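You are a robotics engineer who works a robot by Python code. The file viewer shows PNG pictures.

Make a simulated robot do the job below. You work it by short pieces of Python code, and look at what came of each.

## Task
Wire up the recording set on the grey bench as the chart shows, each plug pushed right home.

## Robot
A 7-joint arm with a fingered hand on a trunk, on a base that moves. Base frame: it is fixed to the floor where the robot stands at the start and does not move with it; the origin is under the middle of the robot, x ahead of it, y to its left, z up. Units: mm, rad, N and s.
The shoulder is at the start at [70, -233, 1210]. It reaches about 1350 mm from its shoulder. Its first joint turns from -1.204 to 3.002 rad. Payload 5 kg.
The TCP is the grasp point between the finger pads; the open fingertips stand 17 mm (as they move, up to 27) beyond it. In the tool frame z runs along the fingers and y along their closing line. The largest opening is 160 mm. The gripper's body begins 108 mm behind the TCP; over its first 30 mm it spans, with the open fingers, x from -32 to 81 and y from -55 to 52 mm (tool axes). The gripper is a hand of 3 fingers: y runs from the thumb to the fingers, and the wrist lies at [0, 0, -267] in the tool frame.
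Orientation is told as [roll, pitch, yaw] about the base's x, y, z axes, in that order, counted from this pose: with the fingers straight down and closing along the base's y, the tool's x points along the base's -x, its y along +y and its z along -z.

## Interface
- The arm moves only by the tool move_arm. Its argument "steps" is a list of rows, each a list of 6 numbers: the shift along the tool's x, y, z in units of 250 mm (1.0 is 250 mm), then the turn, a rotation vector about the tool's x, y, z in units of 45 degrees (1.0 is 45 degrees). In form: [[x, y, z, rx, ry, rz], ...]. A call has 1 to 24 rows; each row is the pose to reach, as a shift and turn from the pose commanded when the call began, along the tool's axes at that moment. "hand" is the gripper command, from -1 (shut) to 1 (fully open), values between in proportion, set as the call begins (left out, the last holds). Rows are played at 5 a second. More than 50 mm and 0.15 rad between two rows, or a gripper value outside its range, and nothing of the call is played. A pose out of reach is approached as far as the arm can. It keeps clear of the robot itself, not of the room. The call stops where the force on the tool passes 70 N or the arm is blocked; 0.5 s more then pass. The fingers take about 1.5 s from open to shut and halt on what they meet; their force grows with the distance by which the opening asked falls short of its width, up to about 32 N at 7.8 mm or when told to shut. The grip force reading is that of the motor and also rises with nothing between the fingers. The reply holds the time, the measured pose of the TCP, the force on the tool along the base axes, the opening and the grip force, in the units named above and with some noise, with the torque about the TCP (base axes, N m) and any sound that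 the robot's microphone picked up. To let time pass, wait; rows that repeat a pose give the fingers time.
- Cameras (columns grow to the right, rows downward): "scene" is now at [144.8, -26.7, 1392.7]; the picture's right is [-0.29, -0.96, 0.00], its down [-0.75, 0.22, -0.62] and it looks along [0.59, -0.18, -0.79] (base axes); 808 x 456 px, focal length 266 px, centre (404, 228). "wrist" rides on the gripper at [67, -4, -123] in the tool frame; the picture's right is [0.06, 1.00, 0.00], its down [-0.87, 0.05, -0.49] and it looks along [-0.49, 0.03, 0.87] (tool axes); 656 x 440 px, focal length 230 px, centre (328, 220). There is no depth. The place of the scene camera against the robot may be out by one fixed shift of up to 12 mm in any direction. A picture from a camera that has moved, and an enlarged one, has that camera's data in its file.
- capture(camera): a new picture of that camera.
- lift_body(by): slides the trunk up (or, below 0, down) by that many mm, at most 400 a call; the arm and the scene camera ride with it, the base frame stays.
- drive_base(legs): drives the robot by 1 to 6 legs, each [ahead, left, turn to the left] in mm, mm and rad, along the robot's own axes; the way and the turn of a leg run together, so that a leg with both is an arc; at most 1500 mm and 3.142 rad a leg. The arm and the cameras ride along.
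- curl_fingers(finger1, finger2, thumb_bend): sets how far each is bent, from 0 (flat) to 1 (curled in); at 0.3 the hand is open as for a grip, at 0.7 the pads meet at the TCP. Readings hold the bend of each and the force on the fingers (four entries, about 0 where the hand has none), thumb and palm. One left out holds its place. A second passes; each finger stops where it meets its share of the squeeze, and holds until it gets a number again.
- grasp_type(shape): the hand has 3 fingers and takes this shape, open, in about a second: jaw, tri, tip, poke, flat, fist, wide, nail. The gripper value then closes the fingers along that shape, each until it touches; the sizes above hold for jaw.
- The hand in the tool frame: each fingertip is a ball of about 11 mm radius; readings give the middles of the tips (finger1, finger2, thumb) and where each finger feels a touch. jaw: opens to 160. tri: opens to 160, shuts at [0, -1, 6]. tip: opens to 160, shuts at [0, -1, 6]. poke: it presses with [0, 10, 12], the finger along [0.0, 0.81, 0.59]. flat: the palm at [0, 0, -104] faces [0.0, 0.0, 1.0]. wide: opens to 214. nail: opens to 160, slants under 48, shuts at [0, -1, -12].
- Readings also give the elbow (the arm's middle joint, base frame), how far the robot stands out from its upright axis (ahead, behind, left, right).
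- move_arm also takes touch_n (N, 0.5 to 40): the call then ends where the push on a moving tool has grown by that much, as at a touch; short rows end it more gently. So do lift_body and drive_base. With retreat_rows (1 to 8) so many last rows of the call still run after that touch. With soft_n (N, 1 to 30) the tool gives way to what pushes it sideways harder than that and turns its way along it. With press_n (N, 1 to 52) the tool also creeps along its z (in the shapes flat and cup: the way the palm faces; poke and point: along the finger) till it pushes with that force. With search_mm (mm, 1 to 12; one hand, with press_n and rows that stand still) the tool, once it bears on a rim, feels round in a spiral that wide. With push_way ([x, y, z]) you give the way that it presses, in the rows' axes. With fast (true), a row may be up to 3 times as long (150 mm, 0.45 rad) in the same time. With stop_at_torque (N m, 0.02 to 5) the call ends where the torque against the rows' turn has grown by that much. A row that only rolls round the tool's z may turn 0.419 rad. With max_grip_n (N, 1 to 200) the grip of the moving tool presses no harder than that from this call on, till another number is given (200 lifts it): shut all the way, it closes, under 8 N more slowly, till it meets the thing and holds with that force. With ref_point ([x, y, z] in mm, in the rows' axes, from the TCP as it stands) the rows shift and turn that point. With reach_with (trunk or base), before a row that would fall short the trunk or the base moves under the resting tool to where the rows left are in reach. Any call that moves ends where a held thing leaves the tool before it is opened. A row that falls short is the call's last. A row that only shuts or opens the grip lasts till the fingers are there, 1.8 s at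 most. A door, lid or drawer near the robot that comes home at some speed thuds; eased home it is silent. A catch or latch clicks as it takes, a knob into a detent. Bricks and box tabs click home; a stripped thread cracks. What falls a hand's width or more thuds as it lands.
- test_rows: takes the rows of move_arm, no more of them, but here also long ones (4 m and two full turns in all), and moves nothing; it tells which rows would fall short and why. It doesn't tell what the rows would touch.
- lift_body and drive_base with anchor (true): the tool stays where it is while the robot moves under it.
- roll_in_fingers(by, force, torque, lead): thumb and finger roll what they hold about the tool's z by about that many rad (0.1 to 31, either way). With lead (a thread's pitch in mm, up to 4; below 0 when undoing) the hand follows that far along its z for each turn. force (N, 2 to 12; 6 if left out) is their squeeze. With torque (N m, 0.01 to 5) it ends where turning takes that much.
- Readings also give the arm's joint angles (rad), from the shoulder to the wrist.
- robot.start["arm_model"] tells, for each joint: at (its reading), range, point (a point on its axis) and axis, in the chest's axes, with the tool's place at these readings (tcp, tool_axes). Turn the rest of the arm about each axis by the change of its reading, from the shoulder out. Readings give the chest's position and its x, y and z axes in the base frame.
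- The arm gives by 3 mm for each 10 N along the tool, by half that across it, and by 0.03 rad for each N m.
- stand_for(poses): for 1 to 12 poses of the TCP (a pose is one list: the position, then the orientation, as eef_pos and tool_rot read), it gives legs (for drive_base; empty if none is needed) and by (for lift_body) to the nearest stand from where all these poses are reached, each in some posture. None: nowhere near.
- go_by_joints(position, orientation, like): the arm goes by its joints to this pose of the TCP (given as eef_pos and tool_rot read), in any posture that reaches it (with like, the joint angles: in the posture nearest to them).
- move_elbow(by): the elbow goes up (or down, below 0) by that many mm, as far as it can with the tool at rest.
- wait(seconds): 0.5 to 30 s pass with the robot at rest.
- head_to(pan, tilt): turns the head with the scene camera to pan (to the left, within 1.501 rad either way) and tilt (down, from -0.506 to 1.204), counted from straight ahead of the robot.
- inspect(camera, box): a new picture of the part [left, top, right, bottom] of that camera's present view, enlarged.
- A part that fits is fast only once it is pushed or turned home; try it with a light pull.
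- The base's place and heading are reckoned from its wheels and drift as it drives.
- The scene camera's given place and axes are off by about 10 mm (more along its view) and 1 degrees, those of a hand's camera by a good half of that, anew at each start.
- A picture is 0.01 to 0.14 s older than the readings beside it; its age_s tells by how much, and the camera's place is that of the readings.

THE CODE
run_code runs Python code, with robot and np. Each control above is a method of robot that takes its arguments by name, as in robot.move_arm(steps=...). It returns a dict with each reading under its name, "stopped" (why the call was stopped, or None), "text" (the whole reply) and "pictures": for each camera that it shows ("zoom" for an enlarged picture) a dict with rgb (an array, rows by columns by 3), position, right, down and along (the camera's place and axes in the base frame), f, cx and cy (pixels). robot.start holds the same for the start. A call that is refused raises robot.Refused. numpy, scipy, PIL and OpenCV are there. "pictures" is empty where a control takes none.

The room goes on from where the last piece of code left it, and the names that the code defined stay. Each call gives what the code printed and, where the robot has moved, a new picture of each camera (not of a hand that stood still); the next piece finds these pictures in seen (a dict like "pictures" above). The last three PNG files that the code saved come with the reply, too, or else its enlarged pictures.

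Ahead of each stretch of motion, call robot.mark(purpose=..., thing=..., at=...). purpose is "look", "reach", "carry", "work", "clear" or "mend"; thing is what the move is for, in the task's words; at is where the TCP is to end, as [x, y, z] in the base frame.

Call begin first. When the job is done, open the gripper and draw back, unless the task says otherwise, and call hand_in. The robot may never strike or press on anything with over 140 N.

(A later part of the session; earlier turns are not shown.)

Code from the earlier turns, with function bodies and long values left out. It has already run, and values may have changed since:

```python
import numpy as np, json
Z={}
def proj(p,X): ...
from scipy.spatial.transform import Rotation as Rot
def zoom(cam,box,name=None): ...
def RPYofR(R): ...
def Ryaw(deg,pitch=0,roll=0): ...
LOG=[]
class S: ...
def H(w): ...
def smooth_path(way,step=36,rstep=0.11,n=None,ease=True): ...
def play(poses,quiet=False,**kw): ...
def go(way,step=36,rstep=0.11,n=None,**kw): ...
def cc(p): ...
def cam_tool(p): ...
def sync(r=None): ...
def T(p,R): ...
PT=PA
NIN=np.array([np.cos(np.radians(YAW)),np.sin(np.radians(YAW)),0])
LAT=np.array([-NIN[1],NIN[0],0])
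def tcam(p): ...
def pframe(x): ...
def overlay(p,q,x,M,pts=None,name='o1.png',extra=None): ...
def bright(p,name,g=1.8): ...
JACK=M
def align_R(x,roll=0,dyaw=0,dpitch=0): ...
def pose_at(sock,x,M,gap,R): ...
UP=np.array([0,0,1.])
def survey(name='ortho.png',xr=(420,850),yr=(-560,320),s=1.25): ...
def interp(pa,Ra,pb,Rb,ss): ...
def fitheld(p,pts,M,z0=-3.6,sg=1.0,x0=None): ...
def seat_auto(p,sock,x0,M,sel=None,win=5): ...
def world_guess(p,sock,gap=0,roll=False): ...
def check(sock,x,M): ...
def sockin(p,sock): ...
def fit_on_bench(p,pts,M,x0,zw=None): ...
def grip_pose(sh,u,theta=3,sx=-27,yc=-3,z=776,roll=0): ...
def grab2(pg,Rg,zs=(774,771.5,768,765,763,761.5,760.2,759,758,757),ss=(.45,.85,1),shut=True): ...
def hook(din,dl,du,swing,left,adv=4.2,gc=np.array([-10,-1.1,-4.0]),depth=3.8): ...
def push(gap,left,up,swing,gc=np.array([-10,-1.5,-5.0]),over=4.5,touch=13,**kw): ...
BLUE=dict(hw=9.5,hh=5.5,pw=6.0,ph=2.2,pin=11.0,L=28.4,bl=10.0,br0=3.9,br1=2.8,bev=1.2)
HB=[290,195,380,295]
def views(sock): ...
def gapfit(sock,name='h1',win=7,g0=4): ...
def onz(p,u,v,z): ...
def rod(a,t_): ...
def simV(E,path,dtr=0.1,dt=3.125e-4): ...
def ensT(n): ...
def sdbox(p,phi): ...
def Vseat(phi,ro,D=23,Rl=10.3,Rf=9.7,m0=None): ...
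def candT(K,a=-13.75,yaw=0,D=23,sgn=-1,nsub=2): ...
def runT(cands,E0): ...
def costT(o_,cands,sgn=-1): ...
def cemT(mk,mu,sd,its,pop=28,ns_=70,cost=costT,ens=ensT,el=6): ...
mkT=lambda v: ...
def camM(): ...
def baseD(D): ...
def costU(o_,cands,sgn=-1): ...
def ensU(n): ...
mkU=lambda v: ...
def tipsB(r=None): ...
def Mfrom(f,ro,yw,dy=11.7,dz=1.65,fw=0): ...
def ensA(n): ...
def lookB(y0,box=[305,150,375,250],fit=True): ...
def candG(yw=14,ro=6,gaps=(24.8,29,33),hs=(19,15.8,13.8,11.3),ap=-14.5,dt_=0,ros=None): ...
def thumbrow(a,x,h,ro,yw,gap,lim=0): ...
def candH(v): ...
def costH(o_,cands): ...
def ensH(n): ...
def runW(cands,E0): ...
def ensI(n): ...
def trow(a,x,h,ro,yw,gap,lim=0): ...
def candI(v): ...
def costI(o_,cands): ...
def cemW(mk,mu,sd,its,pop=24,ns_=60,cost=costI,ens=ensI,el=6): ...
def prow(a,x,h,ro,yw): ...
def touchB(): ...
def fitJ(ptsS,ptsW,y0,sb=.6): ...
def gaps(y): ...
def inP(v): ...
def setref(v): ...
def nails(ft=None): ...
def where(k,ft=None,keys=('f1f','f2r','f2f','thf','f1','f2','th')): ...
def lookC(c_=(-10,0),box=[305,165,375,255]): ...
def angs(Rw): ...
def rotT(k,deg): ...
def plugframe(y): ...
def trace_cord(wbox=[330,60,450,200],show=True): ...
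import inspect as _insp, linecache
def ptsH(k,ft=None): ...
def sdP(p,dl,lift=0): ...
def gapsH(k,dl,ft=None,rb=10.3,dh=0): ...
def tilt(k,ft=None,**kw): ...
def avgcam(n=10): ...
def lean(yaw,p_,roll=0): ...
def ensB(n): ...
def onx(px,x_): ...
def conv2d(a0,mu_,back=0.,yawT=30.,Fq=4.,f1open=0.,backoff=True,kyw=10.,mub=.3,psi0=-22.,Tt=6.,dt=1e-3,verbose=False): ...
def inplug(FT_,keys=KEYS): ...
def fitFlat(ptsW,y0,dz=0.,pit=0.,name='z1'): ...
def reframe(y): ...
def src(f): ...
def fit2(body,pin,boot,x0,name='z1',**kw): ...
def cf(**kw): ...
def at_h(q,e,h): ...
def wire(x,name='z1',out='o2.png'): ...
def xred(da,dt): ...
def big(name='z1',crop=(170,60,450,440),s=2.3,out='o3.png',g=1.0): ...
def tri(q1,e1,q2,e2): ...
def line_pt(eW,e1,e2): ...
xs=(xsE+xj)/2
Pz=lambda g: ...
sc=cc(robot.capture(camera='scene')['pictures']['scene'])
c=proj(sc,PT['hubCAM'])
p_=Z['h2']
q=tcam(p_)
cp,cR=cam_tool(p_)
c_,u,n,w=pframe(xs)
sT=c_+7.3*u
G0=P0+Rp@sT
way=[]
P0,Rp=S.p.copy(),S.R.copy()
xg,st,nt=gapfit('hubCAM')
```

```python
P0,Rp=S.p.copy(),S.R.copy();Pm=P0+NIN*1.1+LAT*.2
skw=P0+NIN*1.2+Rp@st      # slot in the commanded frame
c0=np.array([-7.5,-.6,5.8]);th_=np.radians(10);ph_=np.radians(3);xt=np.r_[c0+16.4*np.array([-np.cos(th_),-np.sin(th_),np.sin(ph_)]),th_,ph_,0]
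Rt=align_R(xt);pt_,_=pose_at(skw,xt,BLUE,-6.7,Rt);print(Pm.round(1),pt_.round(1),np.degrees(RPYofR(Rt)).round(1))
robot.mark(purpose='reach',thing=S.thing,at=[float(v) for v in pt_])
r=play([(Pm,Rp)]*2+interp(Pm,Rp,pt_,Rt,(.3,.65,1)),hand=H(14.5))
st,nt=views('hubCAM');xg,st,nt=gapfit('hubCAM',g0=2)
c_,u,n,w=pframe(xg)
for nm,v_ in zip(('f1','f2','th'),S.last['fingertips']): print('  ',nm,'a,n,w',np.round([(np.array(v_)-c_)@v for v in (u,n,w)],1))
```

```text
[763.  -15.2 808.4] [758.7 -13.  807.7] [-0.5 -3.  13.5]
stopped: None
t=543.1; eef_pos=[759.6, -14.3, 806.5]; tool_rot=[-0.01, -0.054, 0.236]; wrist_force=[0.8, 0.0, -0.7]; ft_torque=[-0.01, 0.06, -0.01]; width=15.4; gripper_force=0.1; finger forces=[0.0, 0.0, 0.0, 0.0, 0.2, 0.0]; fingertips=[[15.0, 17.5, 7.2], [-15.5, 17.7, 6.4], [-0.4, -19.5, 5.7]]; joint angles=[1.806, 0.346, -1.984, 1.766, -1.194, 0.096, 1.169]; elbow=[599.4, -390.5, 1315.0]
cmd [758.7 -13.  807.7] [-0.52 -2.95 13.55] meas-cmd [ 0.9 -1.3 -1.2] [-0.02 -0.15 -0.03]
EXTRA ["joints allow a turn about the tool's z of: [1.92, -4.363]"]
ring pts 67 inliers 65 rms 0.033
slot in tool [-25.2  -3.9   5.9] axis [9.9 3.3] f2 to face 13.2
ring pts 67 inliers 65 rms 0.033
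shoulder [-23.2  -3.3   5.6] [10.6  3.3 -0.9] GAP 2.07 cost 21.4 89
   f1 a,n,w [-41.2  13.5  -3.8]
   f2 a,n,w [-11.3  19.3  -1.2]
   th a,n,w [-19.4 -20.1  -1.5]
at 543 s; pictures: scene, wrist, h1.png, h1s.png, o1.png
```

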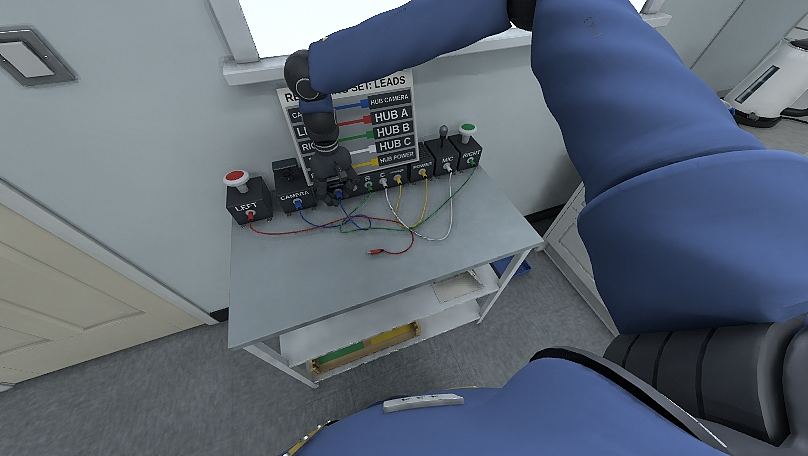

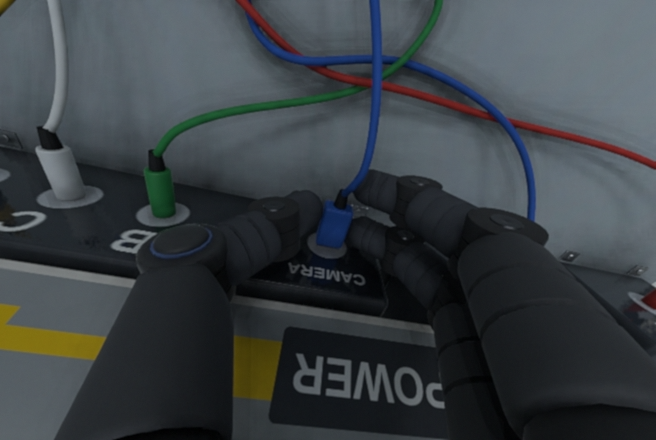

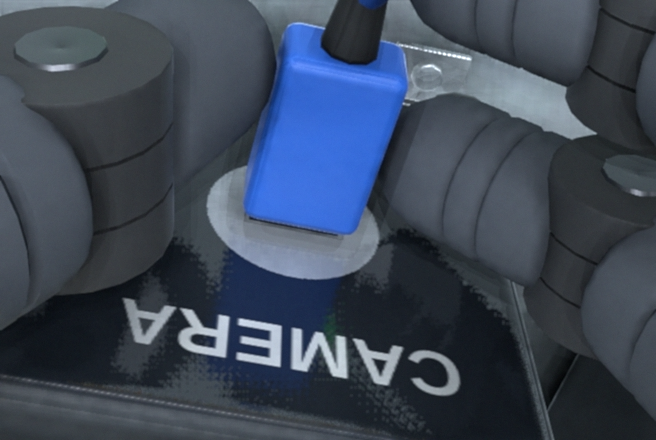

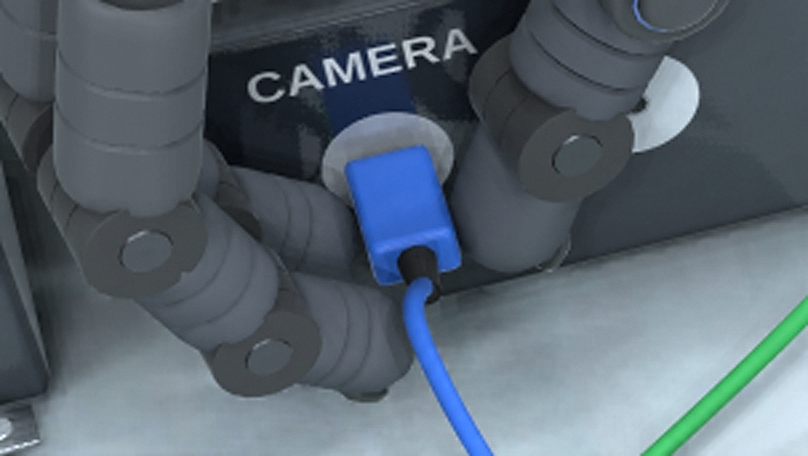

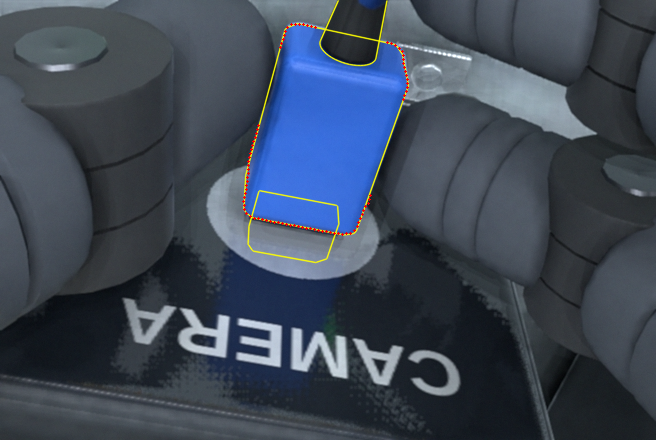

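```python
P0,Rp=S.p.copy(),S.R.copy();P1=P0+UP*.6
robot.mark(purpose='work',thing=S.thing,at=[float(v) for v in P1+NIN*2.2])
r=play([(P1,Rp)]*3+[(P1+NIN*s_,Rp) for s_ in np.arange(1.2,9.7,1.2)],hand=-1,max_grip_n=24,touch_n=19)
st,nt=views('hubCAM');xg,st,nt=gapfit('hubCAM',g0=.3)
```

```text
stopped: stopped in row 11: the force on the tool changed by as much as was asked; the commanded pose now lies on the row's line, as far along as the tool got
t=546.5; eef_pos=[759.8, -14.1, 807.1]; tool_rot=[-0.01, -0.047, 0.238]; wrist_force=[-4.3, -2.0, 0.6]; ft_torque=[-0.01, -0.01, 0.01]; width=9.2; gripper_force=24.1; finger forces=[9.9, 12.9, 0.1, 0.0, 24.4, 0.0]; fingertips=[[14.7, 12.7, 5.5], [-14.7, 15.0, 6.4], [0.2, -15.8, 3.8]]; joint angles=[1.805, 0.344, -1.981, 1.756, -1.199, 0.105, 1.159]; elbow=[602.3, -388.0, 1314.3]
cmd [759.8 -14.1 807.1] [-0.57 -2.69 13.64] meas-cmd [0. 0. 0.] [0. 0. 0.]
EXTRA ['touch: [[13.6, 6.0, 2.4], [-12.9, 7.3, 6.0], [-1.0, -7.7, 4.1]]', "joints allow a turn about the tool's z of: [1.92, -4.363]", 'heard: snap', "stopped in row 11: the force on the tool changed by as much as was asked; the commanded pose now lies on the row's line, as far along as the tool got"]
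ring pts 58 inliers 56 rms 0.038
slot in tool [-23.9  -3.4   5.6] axis [10.1  2.9] f2 to face 12.2
ring pts 58 inliers 56 rms 0.038
shoulder [-23.9  -2.8   5.7] [9.  4.4 2.1] GAP 0.03 cost 15.9 64
at 546 s; pictures: scene, wrist, h1.png, h1s.png, o1.png
```

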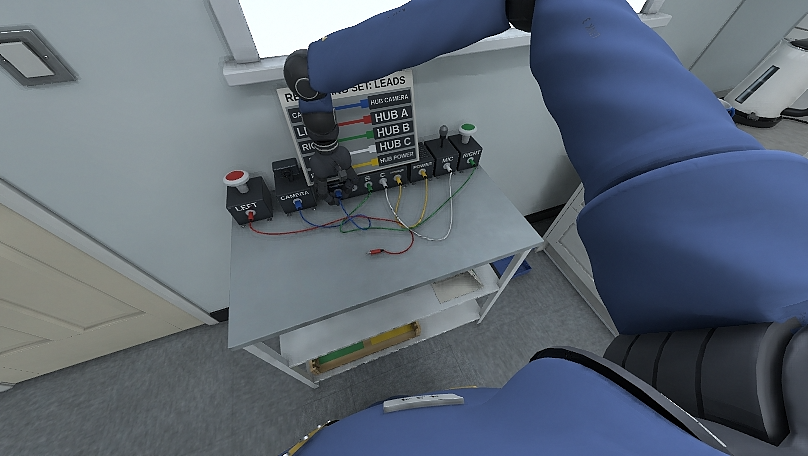

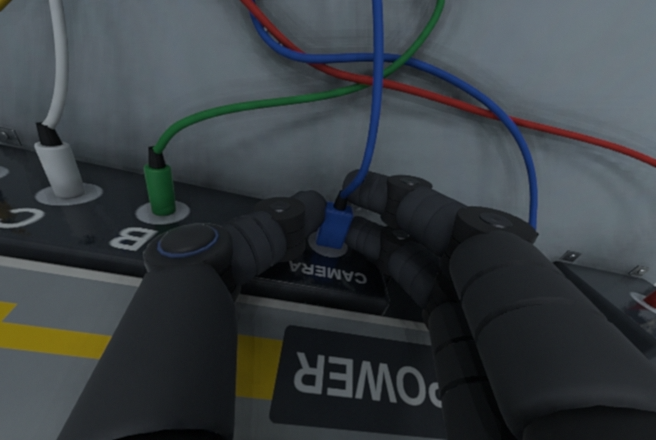

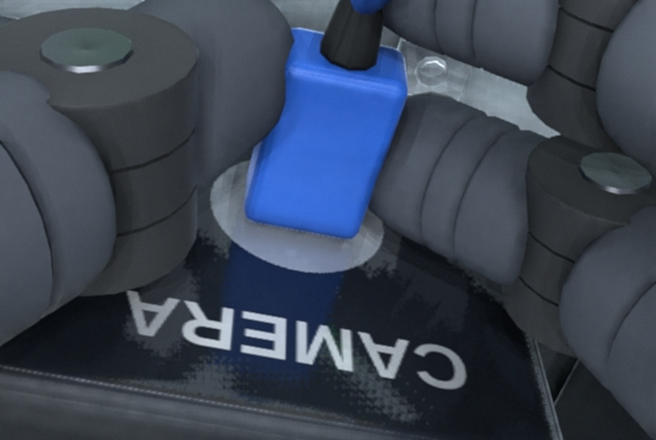

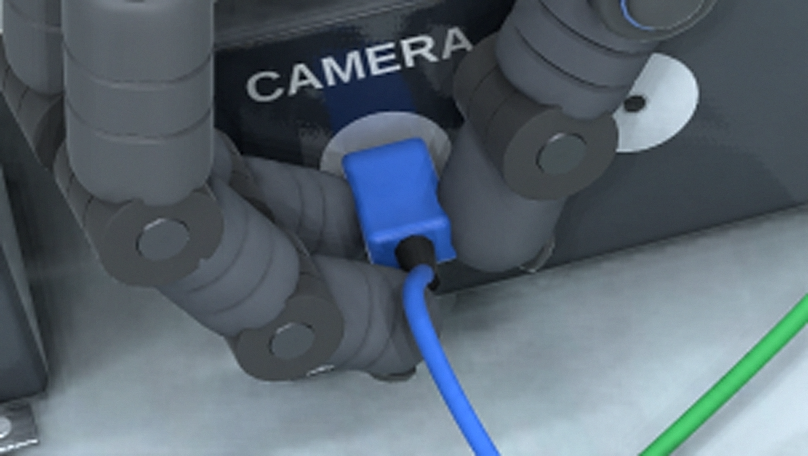

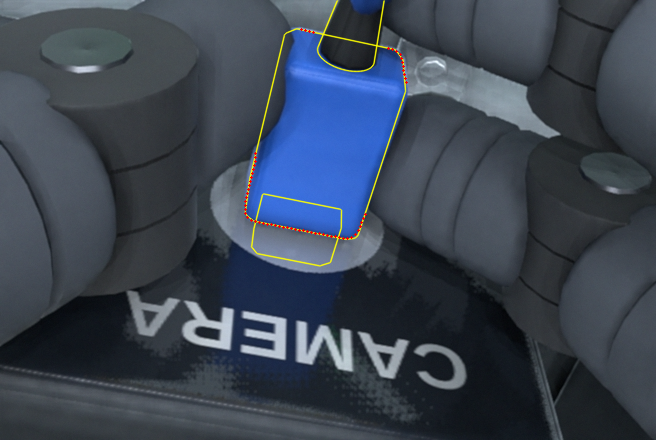

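```python
survey(xr=(450,830),yr=(-320,300),s=1.8)
sc=cc(robot.capture(camera='scene')['pictures']['scene']);c=proj(sc,np.array([556,-78,767.]));zoom('scene',[c[0]-14,c[1]-8,c[0]+14,c[1]+8],'zs');bright(Z['zs'],'zs.png',1.1)
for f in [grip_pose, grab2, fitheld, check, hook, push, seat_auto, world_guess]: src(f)
import re
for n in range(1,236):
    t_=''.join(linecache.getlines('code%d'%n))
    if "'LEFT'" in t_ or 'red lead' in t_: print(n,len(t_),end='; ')
```

```text
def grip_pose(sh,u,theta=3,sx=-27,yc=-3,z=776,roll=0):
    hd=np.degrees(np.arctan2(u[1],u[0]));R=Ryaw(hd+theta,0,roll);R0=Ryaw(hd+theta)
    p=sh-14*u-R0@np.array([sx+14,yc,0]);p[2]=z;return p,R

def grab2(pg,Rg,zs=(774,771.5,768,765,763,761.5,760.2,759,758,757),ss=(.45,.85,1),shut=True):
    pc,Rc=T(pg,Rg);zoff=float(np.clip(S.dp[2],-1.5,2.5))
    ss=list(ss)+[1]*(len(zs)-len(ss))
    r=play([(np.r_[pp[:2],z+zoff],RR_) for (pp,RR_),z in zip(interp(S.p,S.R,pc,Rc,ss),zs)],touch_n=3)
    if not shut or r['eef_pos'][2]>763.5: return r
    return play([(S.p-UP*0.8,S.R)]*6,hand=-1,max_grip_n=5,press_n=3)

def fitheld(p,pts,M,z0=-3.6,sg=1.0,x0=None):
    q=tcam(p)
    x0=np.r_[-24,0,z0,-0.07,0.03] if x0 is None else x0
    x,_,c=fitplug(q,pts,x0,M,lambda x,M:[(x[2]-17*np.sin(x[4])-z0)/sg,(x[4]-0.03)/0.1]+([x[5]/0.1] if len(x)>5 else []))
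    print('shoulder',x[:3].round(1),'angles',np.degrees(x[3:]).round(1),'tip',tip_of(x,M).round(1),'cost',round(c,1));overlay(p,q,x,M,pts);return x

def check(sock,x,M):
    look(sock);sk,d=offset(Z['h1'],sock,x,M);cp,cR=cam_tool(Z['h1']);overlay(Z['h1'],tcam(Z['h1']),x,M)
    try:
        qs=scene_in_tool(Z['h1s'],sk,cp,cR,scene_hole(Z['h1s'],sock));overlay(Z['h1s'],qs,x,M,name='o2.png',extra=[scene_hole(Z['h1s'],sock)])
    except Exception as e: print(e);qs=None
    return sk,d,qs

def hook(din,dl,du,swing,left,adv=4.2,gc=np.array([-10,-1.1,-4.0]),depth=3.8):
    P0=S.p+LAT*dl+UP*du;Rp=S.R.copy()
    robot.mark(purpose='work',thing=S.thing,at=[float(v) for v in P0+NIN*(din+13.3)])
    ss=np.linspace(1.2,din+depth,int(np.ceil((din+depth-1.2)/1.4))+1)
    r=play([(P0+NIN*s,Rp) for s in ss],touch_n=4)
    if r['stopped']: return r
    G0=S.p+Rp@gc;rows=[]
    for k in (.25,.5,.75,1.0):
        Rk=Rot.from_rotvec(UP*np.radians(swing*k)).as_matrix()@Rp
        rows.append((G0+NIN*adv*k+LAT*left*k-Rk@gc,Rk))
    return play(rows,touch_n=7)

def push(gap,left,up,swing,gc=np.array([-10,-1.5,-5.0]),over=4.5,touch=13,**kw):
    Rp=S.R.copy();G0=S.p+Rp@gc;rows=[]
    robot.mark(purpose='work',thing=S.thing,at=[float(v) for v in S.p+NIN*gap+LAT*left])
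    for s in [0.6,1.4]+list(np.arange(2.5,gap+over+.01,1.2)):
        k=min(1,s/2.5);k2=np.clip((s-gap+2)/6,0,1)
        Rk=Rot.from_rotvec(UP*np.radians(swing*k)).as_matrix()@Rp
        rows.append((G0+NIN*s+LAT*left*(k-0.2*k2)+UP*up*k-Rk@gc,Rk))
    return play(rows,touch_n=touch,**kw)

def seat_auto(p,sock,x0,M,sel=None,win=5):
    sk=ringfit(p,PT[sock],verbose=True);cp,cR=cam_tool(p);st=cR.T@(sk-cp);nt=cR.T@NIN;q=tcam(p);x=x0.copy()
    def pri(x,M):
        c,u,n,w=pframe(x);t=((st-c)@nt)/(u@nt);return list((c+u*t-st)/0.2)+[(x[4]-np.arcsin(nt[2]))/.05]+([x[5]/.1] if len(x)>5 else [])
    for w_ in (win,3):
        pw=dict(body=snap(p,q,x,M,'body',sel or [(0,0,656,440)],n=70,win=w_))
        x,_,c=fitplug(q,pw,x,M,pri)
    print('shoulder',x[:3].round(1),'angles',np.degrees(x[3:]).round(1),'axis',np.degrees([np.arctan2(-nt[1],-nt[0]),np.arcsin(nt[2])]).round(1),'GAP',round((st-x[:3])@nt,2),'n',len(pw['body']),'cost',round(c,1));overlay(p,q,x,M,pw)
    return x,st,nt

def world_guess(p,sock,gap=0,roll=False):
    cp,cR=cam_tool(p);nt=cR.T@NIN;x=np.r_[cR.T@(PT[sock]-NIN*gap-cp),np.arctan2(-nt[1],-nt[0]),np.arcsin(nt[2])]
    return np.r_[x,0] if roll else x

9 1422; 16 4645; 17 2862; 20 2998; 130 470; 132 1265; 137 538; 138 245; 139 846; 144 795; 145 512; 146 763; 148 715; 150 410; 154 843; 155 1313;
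at 546 s; pictures: ortho.png, zs.png
```

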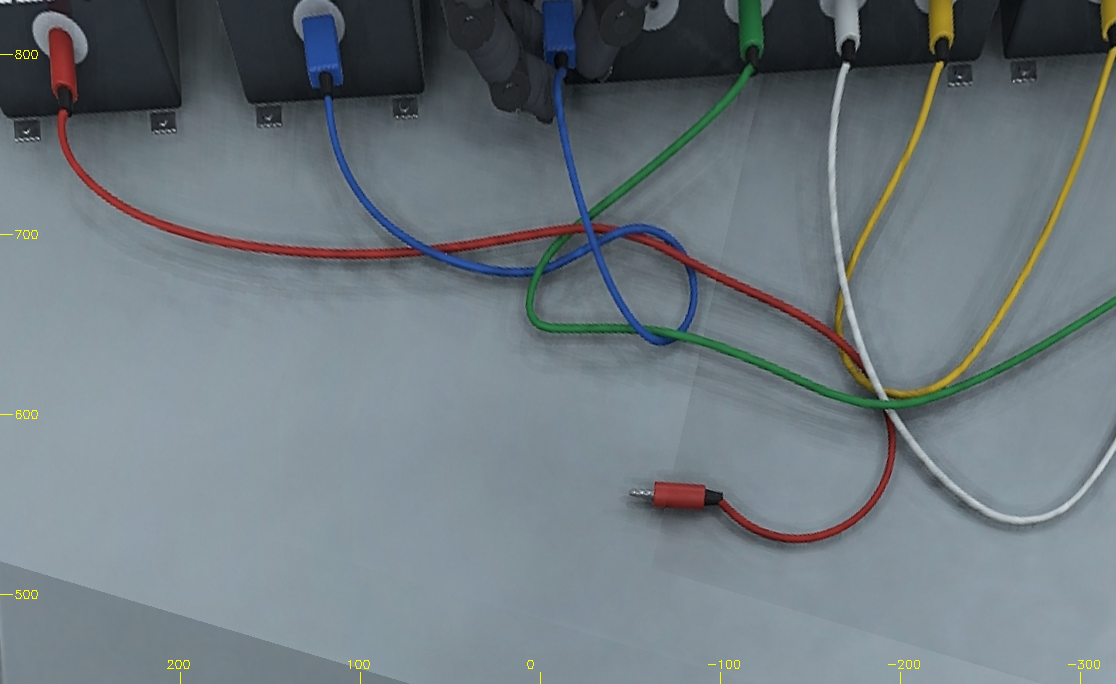

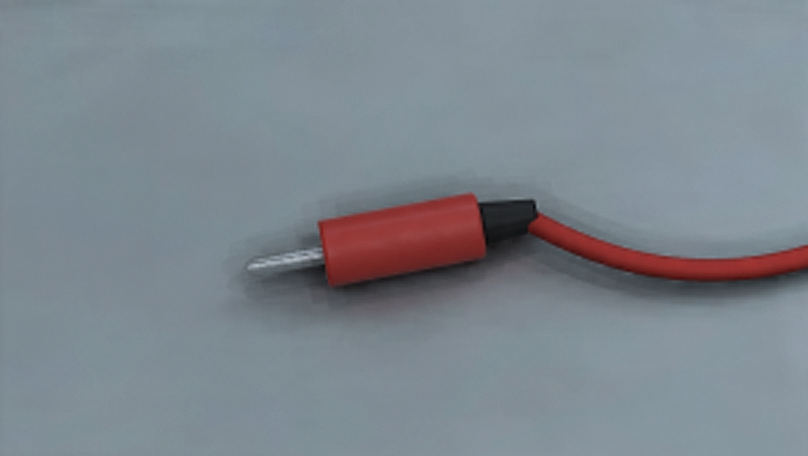

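```python
for i,r_ in enumerate(LOG[:110]):
    if r_['eef_pos'][0]>725 and r_['eef_pos'][2]>785 and r_['eef_pos'][1]>-200:
        print(i,np.round(r_['eef_pos'],1),np.degrees(r_['tool_rot']).round(0),r_['wrist_force'],'w',r_['width'],r_['finger forces'][:2],r_['finger forces'][4],(r_['stopped'] or '')[:16],'snap' if 'snap' in r_['text'] else '')
zoom('scene',[335,205,455,262],'sv');bright(Z['sv'],'sv.png',1.25)
zoom('scene',[395,215,430,240],'sv2');bright(Z['sv2'],'sv2.png',1.25)
```

```text
19 [ 745.7 -161.3  798.6] [ 0. -3. -0.] [0.0, -1.0, 0.8] w 1.3 [2.9, 6.2] 14.8  
20 [ 766.1 -161.3  798.3] [ 0. -3. -0.] [-2.0, 0.6, -1.3] w 0.6 [2.3, 7.3] 16.2 stopped in row 1 
21 [ 762.3 -162.5  792.2] [ 0. -4.  6.] [-0.9, 0.7, -0.6] w 18.4 [0.1, 0.1] 0.1  
22 [ 762.3 -161.7  792.6] [ 0. -4.  7.] [-0.4, 1.9, -0.1] w 2.3 [2.4, 8.4] 15.3  
23 [ 767.6 -161.9  793.6] [ 0. -4.  7.] [-5.8, -0.9, 1.2] w 1.6 [4.3, 8.7] 18.2 stopped in row 1 snap
24 [ 758.9 -163.2  817.8] [ 0. -4.  7.] [-0.8, -0.4, 0.3] w 23.0 [0.0, 0.1] 0.0  
82 [ 738.  -112.6  799. ] [-5. -2. -2.] [-0.2, 0.0, -0.6] w 2.4 [0.1, 3.4] 6.1  
83 [ 746.1 -115.6  799.6] [-5. -2. -6.] [-0.8, -0.2, -1.1] w 2.4 [0.0, 3.5] 6.1  
84 [ 752.8 -113.8  799.5] [-5. -1. -7.] [-0.2, 0.0, -1.7] w 2.0 [0.0, 3.8] 6.3  
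85 [ 755.4 -112.7  798.3] [-5. -1.  2.] [-2.7, -2.1, -0.3] w 0.1 [0.9, 4.8] 15.3  
86 [ 758.  -113.   798.3] [-5. -1.  5.] [-3.8, -3.6, 0.0] w 0.1 [1.4, 4.4] 15.8  
87 [ 765.3 -110.7  798.1] [-5. -1.  5.] [-14.2, -3.1, -0.9] w 0.1 [4.2, 5.3] 17.4  snap
88 [ 750.7 -110.1  829.1] [-5. -1.  5.] [0.4, -0.1, 0.8] w 20.7 [0.0, 0.0] 0.0  
101 [731.4 245.6 796. ] [ 0. -2. -1.] [-1.1, 1.9, 1.4] w 2.4 [1.0, 7.8] 14.9  
102 [736.4 246.4 796.3] [ 0. -2.  4.] [-1.6, -2.2, 1.0] w 1.7 [0.9, 4.8] 14.7  
103 [743.5 247.6 797.3] [ 0. -2.  7.] [-12.0, -3.4, 2.1] w 0.0 [2.2, 7.1] 20.7  snap
104 [740.9 247.2 799.6] [ 0. -2.  7.] [0.5, 1.2, 0.4] w 19.0 [0.1, 0.0] 0.0
at 546 s; pictures: sv.png, sv2.png
```

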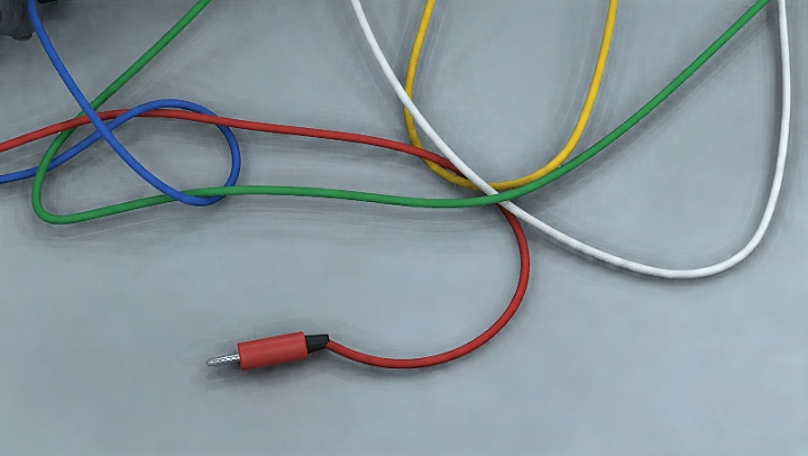

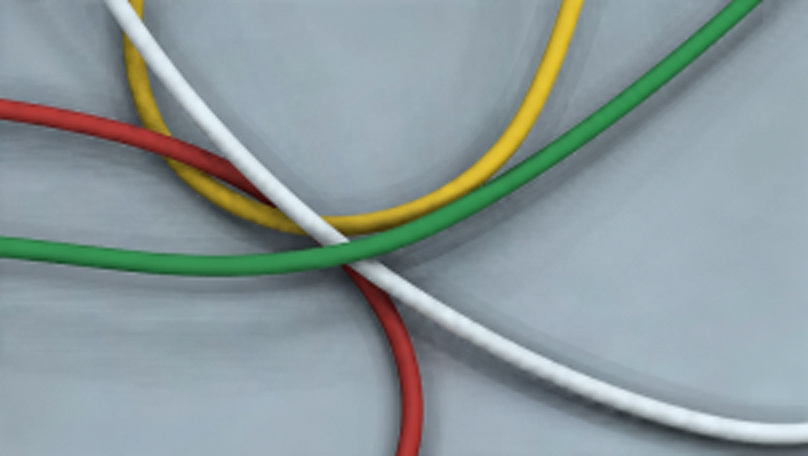

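```python
q=cc(Z['zs']);rs,rt=at_h(q,(324,254),6),at_h(q,(480,226),6);ur=(rs-rt)/np.linalg.norm(rs-rt);print(rs.round(1),np.degrees(np.arctan2(ur[1],ur[0])).round(1))
F_=np.array(S.last['wrist_force']);Pm=S.p+NIN*min(0,F_@NIN)*0.3-LAT*.5;Rp=S.R.copy()
pe=np.array([722,-20,842.]);Re=Ryaw(16)
robot.mark(purpose='clear',thing='blue lead plug',at=[float(v) for v in pe])
r=play([(Pm-NIN*.3,Rp),(Pm-NIN*.8,Rp),(Pm-NIN*2+UP*4,Rp),(Pm-NIN*5+UP*15,Rp)]+interp(Pm-NIN*5+UP*15,Rp,pe+[0,0,0],Re,(.45,.85,1))[:0]+[(Pm-NIN*13+UP*27,Rp),((Pm-NIN*13+UP*27+pe)/2+UP*2,interp(pe,Rp,pe,Re,(.5,))[0][1]),(pe,Re)],hand=H(21),max_grip_n=200)
S.thing='red lead plug';S.dp=np.array([-.8,-.2,1.6]);S.dR=np.eye(3)
pg,Rg=T(*grip_pose(rs,ur,theta=5,sx=-26,yc=-2,z=777));print(pg.round(1))
robot.mark(purpose='reach',thing=S.thing,at=[float(v) for v in np.r_[pg[:2],759]])
r=robot.grasp_type(shape='nail');LOG.append(r);S.last=r;print(r['stopped'],r['shape'],r['wrist_force'])
r=go([([660,-45,838],Ryaw(42)),([590,-76,818],Ryaw(76)),(pg,Rg)],rstep=.125,hand=H(23))
print(sync(),S.dp.round(1));zoom('wrist',[295,170,375,280],'g1');bright(Z['g1'],'g1.png',1.5)
```

```text
[555.2 -63.4 766. ] 85.7
stopped: None
t=548.3; eef_pos=[724.4, -19.7, 843.0]; tool_rot=[-0.003, -0.004, 0.278]; wrist_force=[-0.3, 0.2, 0.4]; ft_torque=[-0.02, 0.03, 0.01]; width=22.1; gripper_force=0.1; finger forces=[0.1, 0.0, 0.0, 0.1, 0.0, 0.0]; fingertips=[[14.4, 21.5, 5.7], [-14.9, 21.1, 5.6], [-0.7, -23.5, 4.0]]; joint angles=[1.841, 0.372, -1.943, 1.834, -1.248, 0.162, 1.166]; elbow=[589.6, -405.3, 1334.7]
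cmd [722. -20. 842.] [ 0.  0. 16.] meas-cmd [2.4 0.3 1. ] [-0.1  -0.27 -0.07]
EXTRA ["joints allow a turn about the tool's z of: [1.745, -4.363]"]
[551.5 -89.6 778.6]
None nail [1.2, -0.7, -0.7]
stopped: None
t=552.1; eef_pos=[553.1, -88.5, 777.4]; tool_rot=[-0.009, -0.001, 1.578]; wrist_force=[-0.5, -0.4, -0.5]; ft_torque=[0.01, -0.01, 0.0]; width=23.3; gripper_force=0.1; finger forces=[0.0, 0.0, 0.0, 0.0, 0.1, 0.0]; fingertips=[[15.0, 20.3, -12.6], [-15.2, 19.8, -13.2], [-0.5, -23.6, -13.9]]; joint angles=[1.848, 0.489, -2.082, 2.257, -1.129, -0.054, 0.117]; elbow=[567.5, -467.4, 1324.4]
cmd [551.5 -89.6 778.6] [ 0.    0.   90.65] meas-cmd [ 1.6  1.1 -1.2] [ 0.06 -0.52 -0.24]
EXTRA ["joints allow a turn about the tool's z of: [2.793, -3.142]"]
(array([552.2, -87.7, 776.5]), array([-0.56, -0.08, 90.42])) [-0.7 -1.9  2.1]
at 552 s; pictures: scene, wrist, g1.png
```

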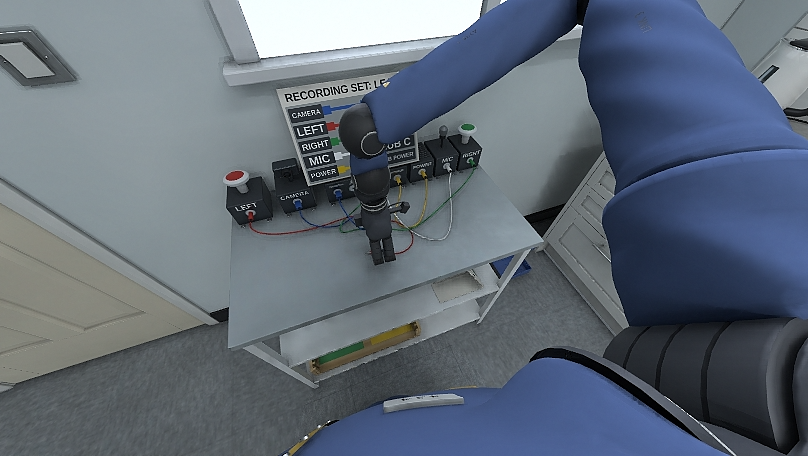

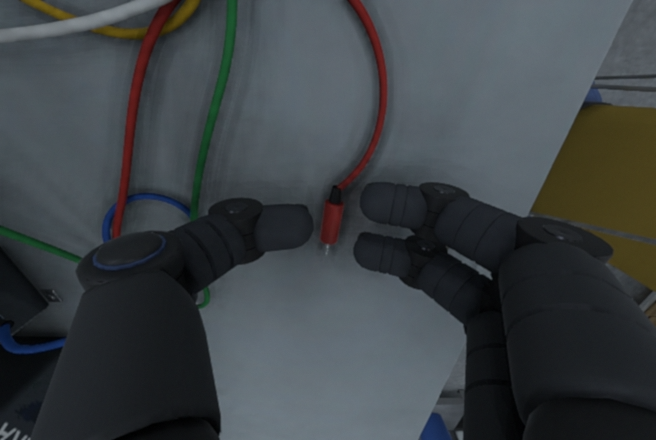

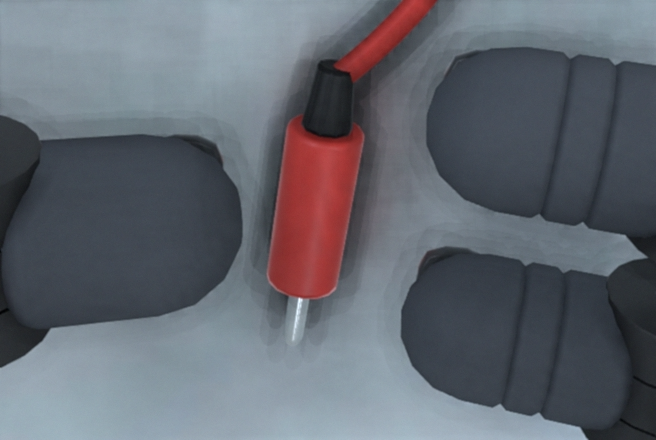

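```python
pts=dict(body=[(286,130),(278,200),(267,275),(276,291),(298,297),(322,297),(337,288),(351,210),(363,138)],pin=[(289,305),(286,338),(308,305),(303,338),(294,346)],boot=[(318,68),(310,92),(304,115),(353,92),(351,120),(328,60)])
shA,uA,xA=fit_on_bench(Z['g1'],pts,JACK,np.r_[-24,-3,10,.08,0])
pg,Rg=grip_pose(shA,uA,theta=5,sx=-26.0,yc=-2.0);print(pg.round(1),np.degrees(RPYofR(Rg)).round(1))
for e in [(345,72),(370,53),(395,31),(420,6)]: print((Rg.T@(onz(cc(Z['g1']),*e,764.5)-pg)).round(1))
```

```text
shoulder [555.1 -62.5 765.9] hdg 86.4 cost 7.8 tool [-25.1  -3.   10.7] [ 4. -0.]
[552.5 -88.5 776. ] [ 0.   0.  91.4]
[11.1  1.6 11.5]
[14.3  5.1 11.5]
[17.8  8.5 11.5]
[21.7 11.8 11.5]
at 552 s; pictures: o1.png
```

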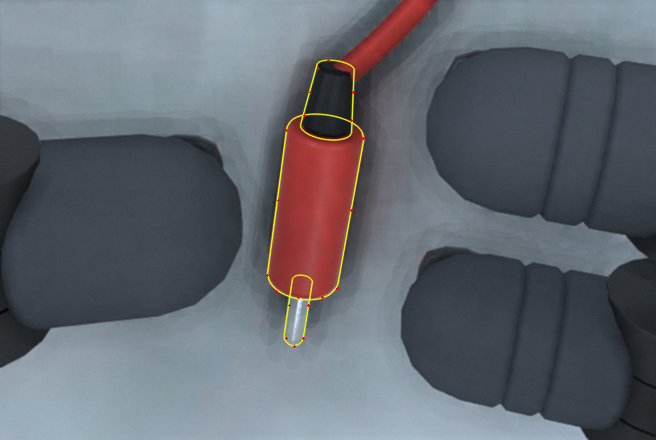

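```python
pc,Rc=T(pg,Rg);zoff=float(np.clip(S.dp[2],-1.5,2.5))
zs=(774,771.5,768,765,763,761.5,760.2,759,758,757);ss=[.5,.9]+[1]*8
r=play([(np.r_[pp[:2],z+zoff],RR_) for (pp,RR_),z in zip(interp(S.p,S.R,pc,Rc,ss),zs)],touch_n=3,hand=H(26.5))
if r['eef_pos'][2]<763.5:
    r=play([(S.p-UP*0.8,S.R)]*6,hand=-1,max_grip_n=5,press_n=3)
sync();zoom('wrist',[305,190,365,275],'h');bright(Z['h'],'h.png',1.5)
```

```text
stopped: None
t=554.4; eef_pos=[553.4, -89.5, 758.5]; tool_rot=[0.003, 0.004, 1.595]; wrist_force=[0.0, 1.0, 1.1]; ft_torque=[-0.01, -0.03, -0.01]; width=24.5; gripper_force=0.0; finger forces=[0.0, 0.1, 0.0, 0.1, 0.6, 0.0]; fingertips=[[15.2, 24.2, -12.3], [-14.6, 23.3, -11.7], [-0.1, -25.2, -13.4]]; joint angles=[1.827, 0.482, -2.103, 2.234, -1.115, -0.063, 0.084]; elbow=[571.0, -463.0, 1314.4]
cmd [551.8 -90.4 759.1] [ 0.56  0.07 91.64] meas-cmd [ 1.6  0.9 -0.6] [-0.15 -0.39 -0.25]
EXTRA ['touch: [-, -, [0.0, -25.0, -0.8]]', "joints allow a turn about the tool's z of: [2.967, -3.142]"]
stopped: None
t=556.4; eef_pos=[553.4, -89.7, 758.0]; tool_rot=[0.003, 0.004, 1.595]; wrist_force=[-0.7, -0.5, 3.8]; ft_torque=[-0.01, -0.01, 0.0]; width=5.6; gripper_force=4.8; finger forces=[1.0, 2.7, 0.1, 0.1, 4.9, 0.0]; fingertips=[[15.5, 7.5, -12.4], [-15.2, 14.8, -12.3], [0.0, -17.9, -13.8]]; joint angles=[1.826, 0.482, -2.103, 2.234, -1.115, -0.063, 0.084]; elbow=[575.1, -464.4, 1314.2]
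cmd [553.4 -89.7 758. ] [ 0.17  0.23 91.39] meas-cmd [0. 0. 0.] [0. 0. 0.]
EXTRA ['mean force: [-0.45, -0.23, 3.18]', 'touch: [[15.1, 7.2, -1.7], [-17.5, 7.7, -8.7], [-1.7, -9.7, -9.0]]', "joints allow a turn about the tool's z of: [2.967, -3.142]"]
at 556 s; pictures: scene, wrist, h.png
```

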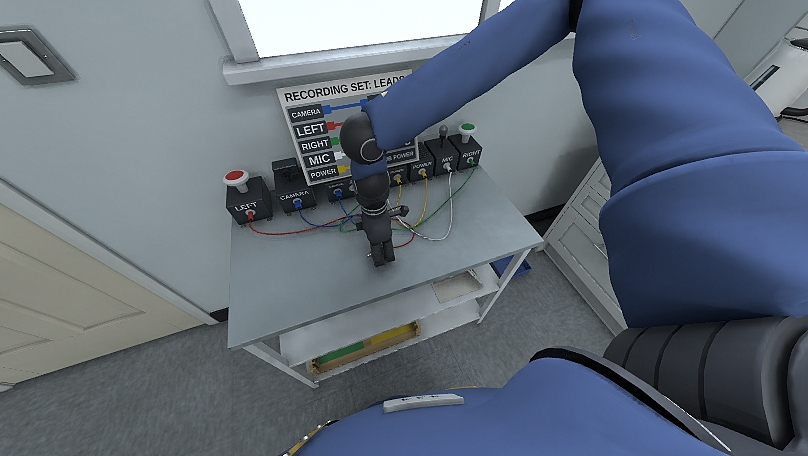

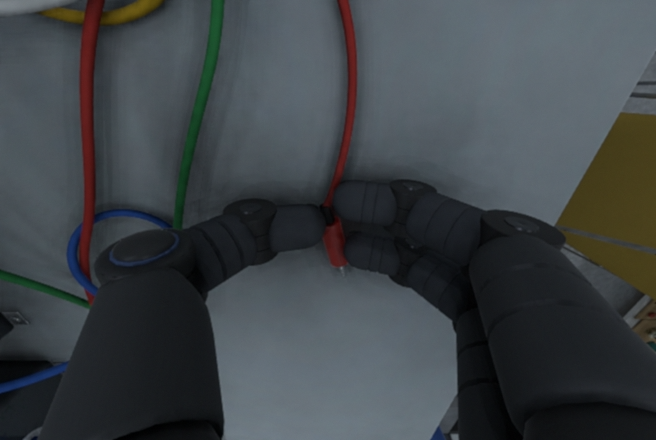

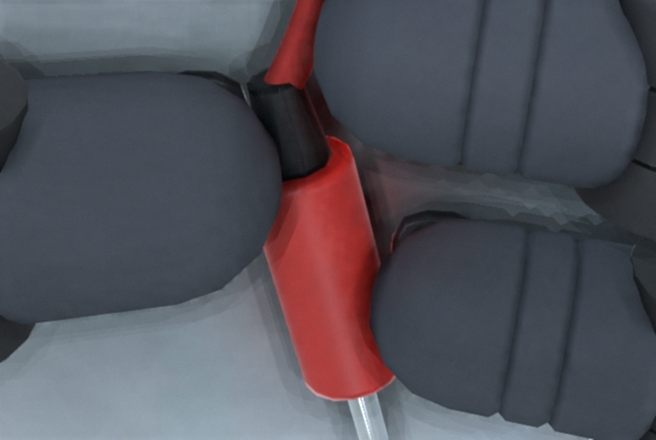

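```python
Pa,Ra=S.p.copy(),S.R.copy()
robot.mark(purpose='carry',thing=S.thing,at=[748.,-63.,798.])
r=play([(Pa,Ra)]*4+[(Pa+UP*2,Ra),(Pa+UP*5,Ra)],hand=-1,max_grip_n=16)
sync();zoom('wrist',[305,190,365,280],'h');bright(Z['h'],'h.png',1.5)
```

```text
stopped: None
t=558.2; eef_pos=[552.8, -89.8, 762.4]; tool_rot=[0.003, 0.004, 1.595]; wrist_force=[-1.1, -0.4, -0.3]; ft_torque=[-0.02, 0.0, -0.01]; width=1.9; gripper_force=7.1; finger forces=[0.1, 4.0, 0.0, 0.0, 7.5, 0.1]; fingertips=[[14.5, 6.2, -11.5], [-14.8, 13.6, -10.7], [0.5, -16.1, -14.0]]; joint angles=[1.831, 0.483, -2.098, 2.238, -1.119, -0.058, 0.087]; elbow=[570.8, -465.7, 1316.4]
cmd [553.4 -89.7 763. ] [ 0.17  0.23 91.39] meas-cmd [-0.6 -0.1 -0.6] [0. 0. 0.]
EXTRA ['touch: [-, [-17.5, 5.6, -6.5], [-2.7, -8.7, -8.7]]', "joints allow a turn about the tool's z of: [2.967, -3.142]"]
at 558 s; pictures: scene, wrist, h.png
```

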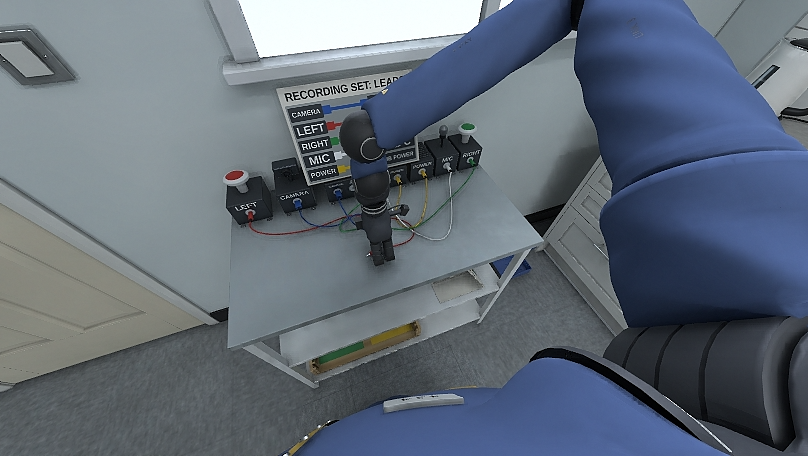

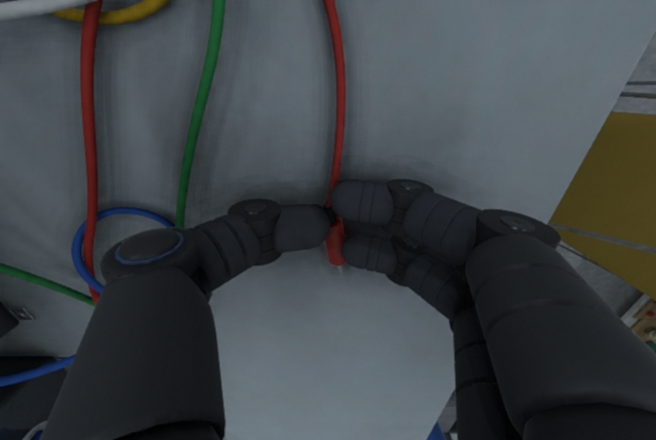

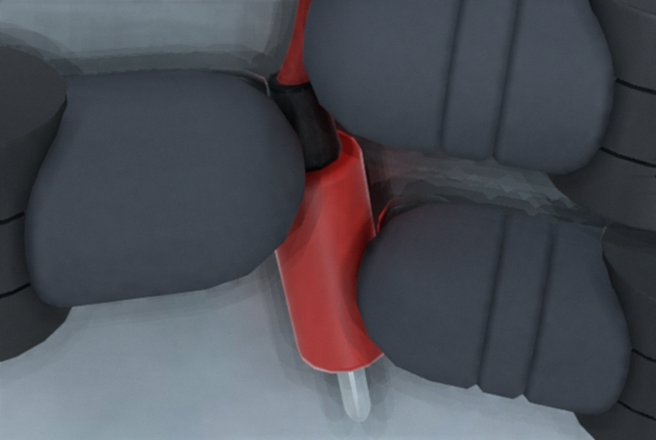

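```python
pts=dict(body=[(277,255),(288,310),(299,355),(312,367),(338,373),(364,369),(381,356),(374,228),(368,185),(361,145),(352,134)],pin=[(338,380),(346,412),(366,376),(370,410),(359,423)],boot=[(272,86),(310,88),(322,108),(336,130)])
x=fitheld(Z['h'],pts,JACK,z0=-4.3,sg=1.0,x0=np.r_[-26,3,-4,-0.24,0.03])
c_,u,n,w=pframe(x)
for nm,v_ in zip(('f1','f2','th'),S.last['fingertips']): print('  ',nm,'a,n,w',np.round([(np.array(v_)-c_)@v for v in (u,n,w)],1))
for i in (78,79,80,81,82,96,97,98,99,100,101):
    r_=LOG[i];print(i,np.round(r_['eef_pos'],1),np.degrees(r_['tool_rot']).round(0),r_['width'],r_['gripper_force'],r_['finger forces'],r_['fingertips'],r_.get('touch'))
```

```text
shoulder [-27.8   3.1  -6.4] angles [-13.1   1.5] tip [-40.8   6.1  -6. ] cost 24.5
   f1 a,n,w [-40.6  12.6   4.1]
   f2 a,n,w [-10.4  13.2   4.1]
   th a,n,w [-32.1 -12.3   6.8]
78 [ 767.5 -489.1  829.3] [0. 0. 3.] 24.4 0.1 [0.0, 0.0, 0.0, 0.0, 0.0, 0.1] [[14.7, 23.2, -12.1], [-15.3, 22.9, -11.8], [0.1, -24.5, -13.4]] None
79 [726.9 -47.7 779.1] [-0.  0. -2.] 24.4 0.0 [0.0, 0.1, 0.0, 0.1, 0.1, 0.1] [[14.7, 23.2, -12.1], [-15.3, 22.9, -11.8], [0.1, -24.5, -13.4]] None
80 [731.5 -45.5 759.1] [ 0.  0. -2.] 24.8 0.1 [0.1, 0.4, 0.0, 0.0, 0.5, 0.0] [[14.7, 23.2, -12.1], [-15.1, 22.0, -12.5], [0.1, -24.5, -13.4]] [None, [-16.2, 19.3, -1.7], [0.6, -23.9, -1.4]]
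81 [731.5 -47.3 757. ] [ 0.  0. -2.] 6.8 5.0 [0.8, 2.4, 0.0, 0.0, 5.0, 0.1] [[15.6, 5.9, -12.6], [-14.7, 14.4, -11.9], [0.3, -19.2, -14.5]] [[15.3, 5.8, -2.8], [-16.7, 9.3, -7.7], [-1.2, -11.8, -8.9]]
82 [ 738.  -112.6  799. ] [-5. -2. -2.] 2.4 6.4 [0.1, 3.4, 0.0, 0.0, 6.1, 0.1] [[14.6, 5.4, -10.3], [-15.2, 13.2, -11.3], [-0.1, -17.1, -12.6]] [None, [-20.0, 7.0, -4.2], [-1.5, -9.6, -7.0]]
96 [725.2  92.9 778.1] [-0.  0. 40.] 18.9 0.0 [0.0, 0.0, 0.0, 0.1, 0.1, 0.0] [[15.0, 21.4, -11.6], [-14.3, 21.2, -12.3], [-0.1, -22.6, -12.7]] None
97 [726.6  90.7 759.2] [ 0.  0. 46.] 18.9 0.2 [0.2, 0.3, 0.0, 0.0, 0.1, 0.0] [[15.0, 21.4, -11.6], [-14.3, 21.2, -12.3], [-0.1, -22.6, -12.7]] [None, [-14.3, 20.8, -0.9], None]
98 [726.5  91.1 759.1] [ 0.  0. 46.] 4.8 5.1 [1.0, 2.9, 0.1, 0.0, 5.2, 0.1] [[15.4, 6.7, -12.3], [-14.7, 14.0, -11.8], [0.8, -16.5, -12.8]] [[14.3, 7.1, -0.6], [-16.9, 6.6, -8.0], [0.0, -9.0, -9.5]]
99 [716.4 245.5 799.8] [-0. -1. -1.] 2.5 14.3 [1.8, 6.0, 0.1, 0.0, 11.8, 0.0] [[15.3, 7.7, -10.8], [-14.4, 12.9, -12.1], [-0.3, -15.3, -13.9]] [[11.8, 0.0, -7.9], [-17.5, 4.8, -5.7], [-0.3, -8.2, -9.3]]
100 [724.4 246.1 797.9] [ 0. -2. -1.] 2.5 14.4 [1.8, 6.0, 0.0, 0.0, 11.8, 0.0] [[15.3, 7.7, -10.8], [-14.4, 12.9, -12.1], [-0.3, -15.3, -13.9]] [[11.8, -1.1, -7.8], [-18.2, 4.4, -5.8], [-0.3, -6.1, -9.3]]
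101 [731.4 245.6 796. ] [ 0. -2. -1.] 2.4 13.5 [1.0, 7.8, 0.1, 0.1, 14.9, 0.0] [[15.3, 7.7, -10.8], [-14.9, 13.3, -10.7], [-0.3, -15.3, -13.9]] [[11.8, -1.3, -7.4], [-18.2, 5.1, -6.4], [0.2, -6.9, -8.6]]
at 558 s; pictures: o1.png
```

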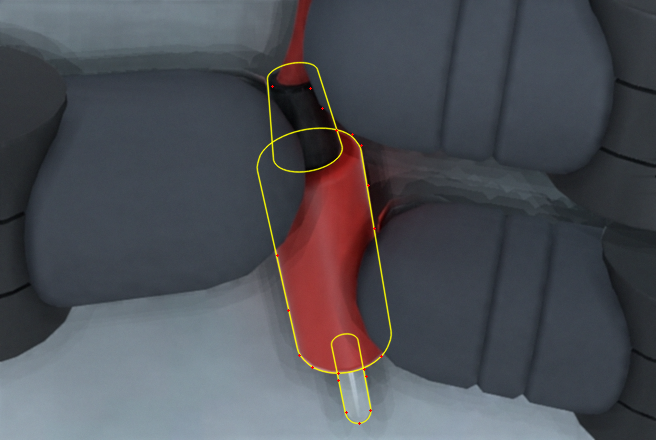

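```python
xg=x.copy();Rg=align_R(xg,roll=0,dyaw=5);pg,_=pose_at(PT['hubA'],xg,JACK,13,Rg);print(pg.round(1),np.degrees(RPYofR(Rg)).round(1))
robot.mark(purpose='carry',thing=S.thing,at=[float(v) for v in pg])
Pa,Ra=S.p.copy(),S.R.copy()
way=[(Pa+UP*14,Ra),([565,-93,795],Ryaw(82)),([610,-99,808],Ryaw(57)),([672,-89,811],Ryaw(25))]
rows=smooth_path(way,18,.10);print(len(rows))
r=play(rows,hand=-1,max_grip_n=14)
sync();zoom('wrist',[305,190,365,280],'h');bright(Z['h'],'h.png',1.5);survey(xr=(480,830),yr=(-420,300),s=1.6)
```

```text
[733.8 -65.1 795.3] [ 0.3 -1.4 -4.5]
14
stopped: None
t=561.3; eef_pos=[671.1, -89.0, 809.8]; tool_rot=[0.002, -0.002, 0.438]; wrist_force=[0.3, 0.6, -0.1]; ft_torque=[0.0, 0.02, 0.04]; width=0.6; gripper_force=6.4; finger forces=[0.1, 4.0, 0.0, 0.1, 7.2, 0.0]; fingertips=[[14.5, 6.2, -11.5], [-14.8, 13.6, -10.7], [-0.5, -16.0, -12.4]]; joint angles=[1.845, 0.499, -2.009, 2.0, -1.197, 0.089, 1.028]; elbow=[565.0, -475.0, 1324.3]
cmd [672. -89. 811.] [ 0.  0. 25.] meas-cmd [-0.9  0.  -1.2] [ 0.15 -0.06  0.1 ]
EXTRA ['touch: [-, [-18.3, 6.1, -6.3], [-3.4, -7.8, -8.0]]', "joints allow a turn about the tool's z of: [1.92, -4.189]"]
at 561 s; pictures: scene, wrist, h.png, ortho.png
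```

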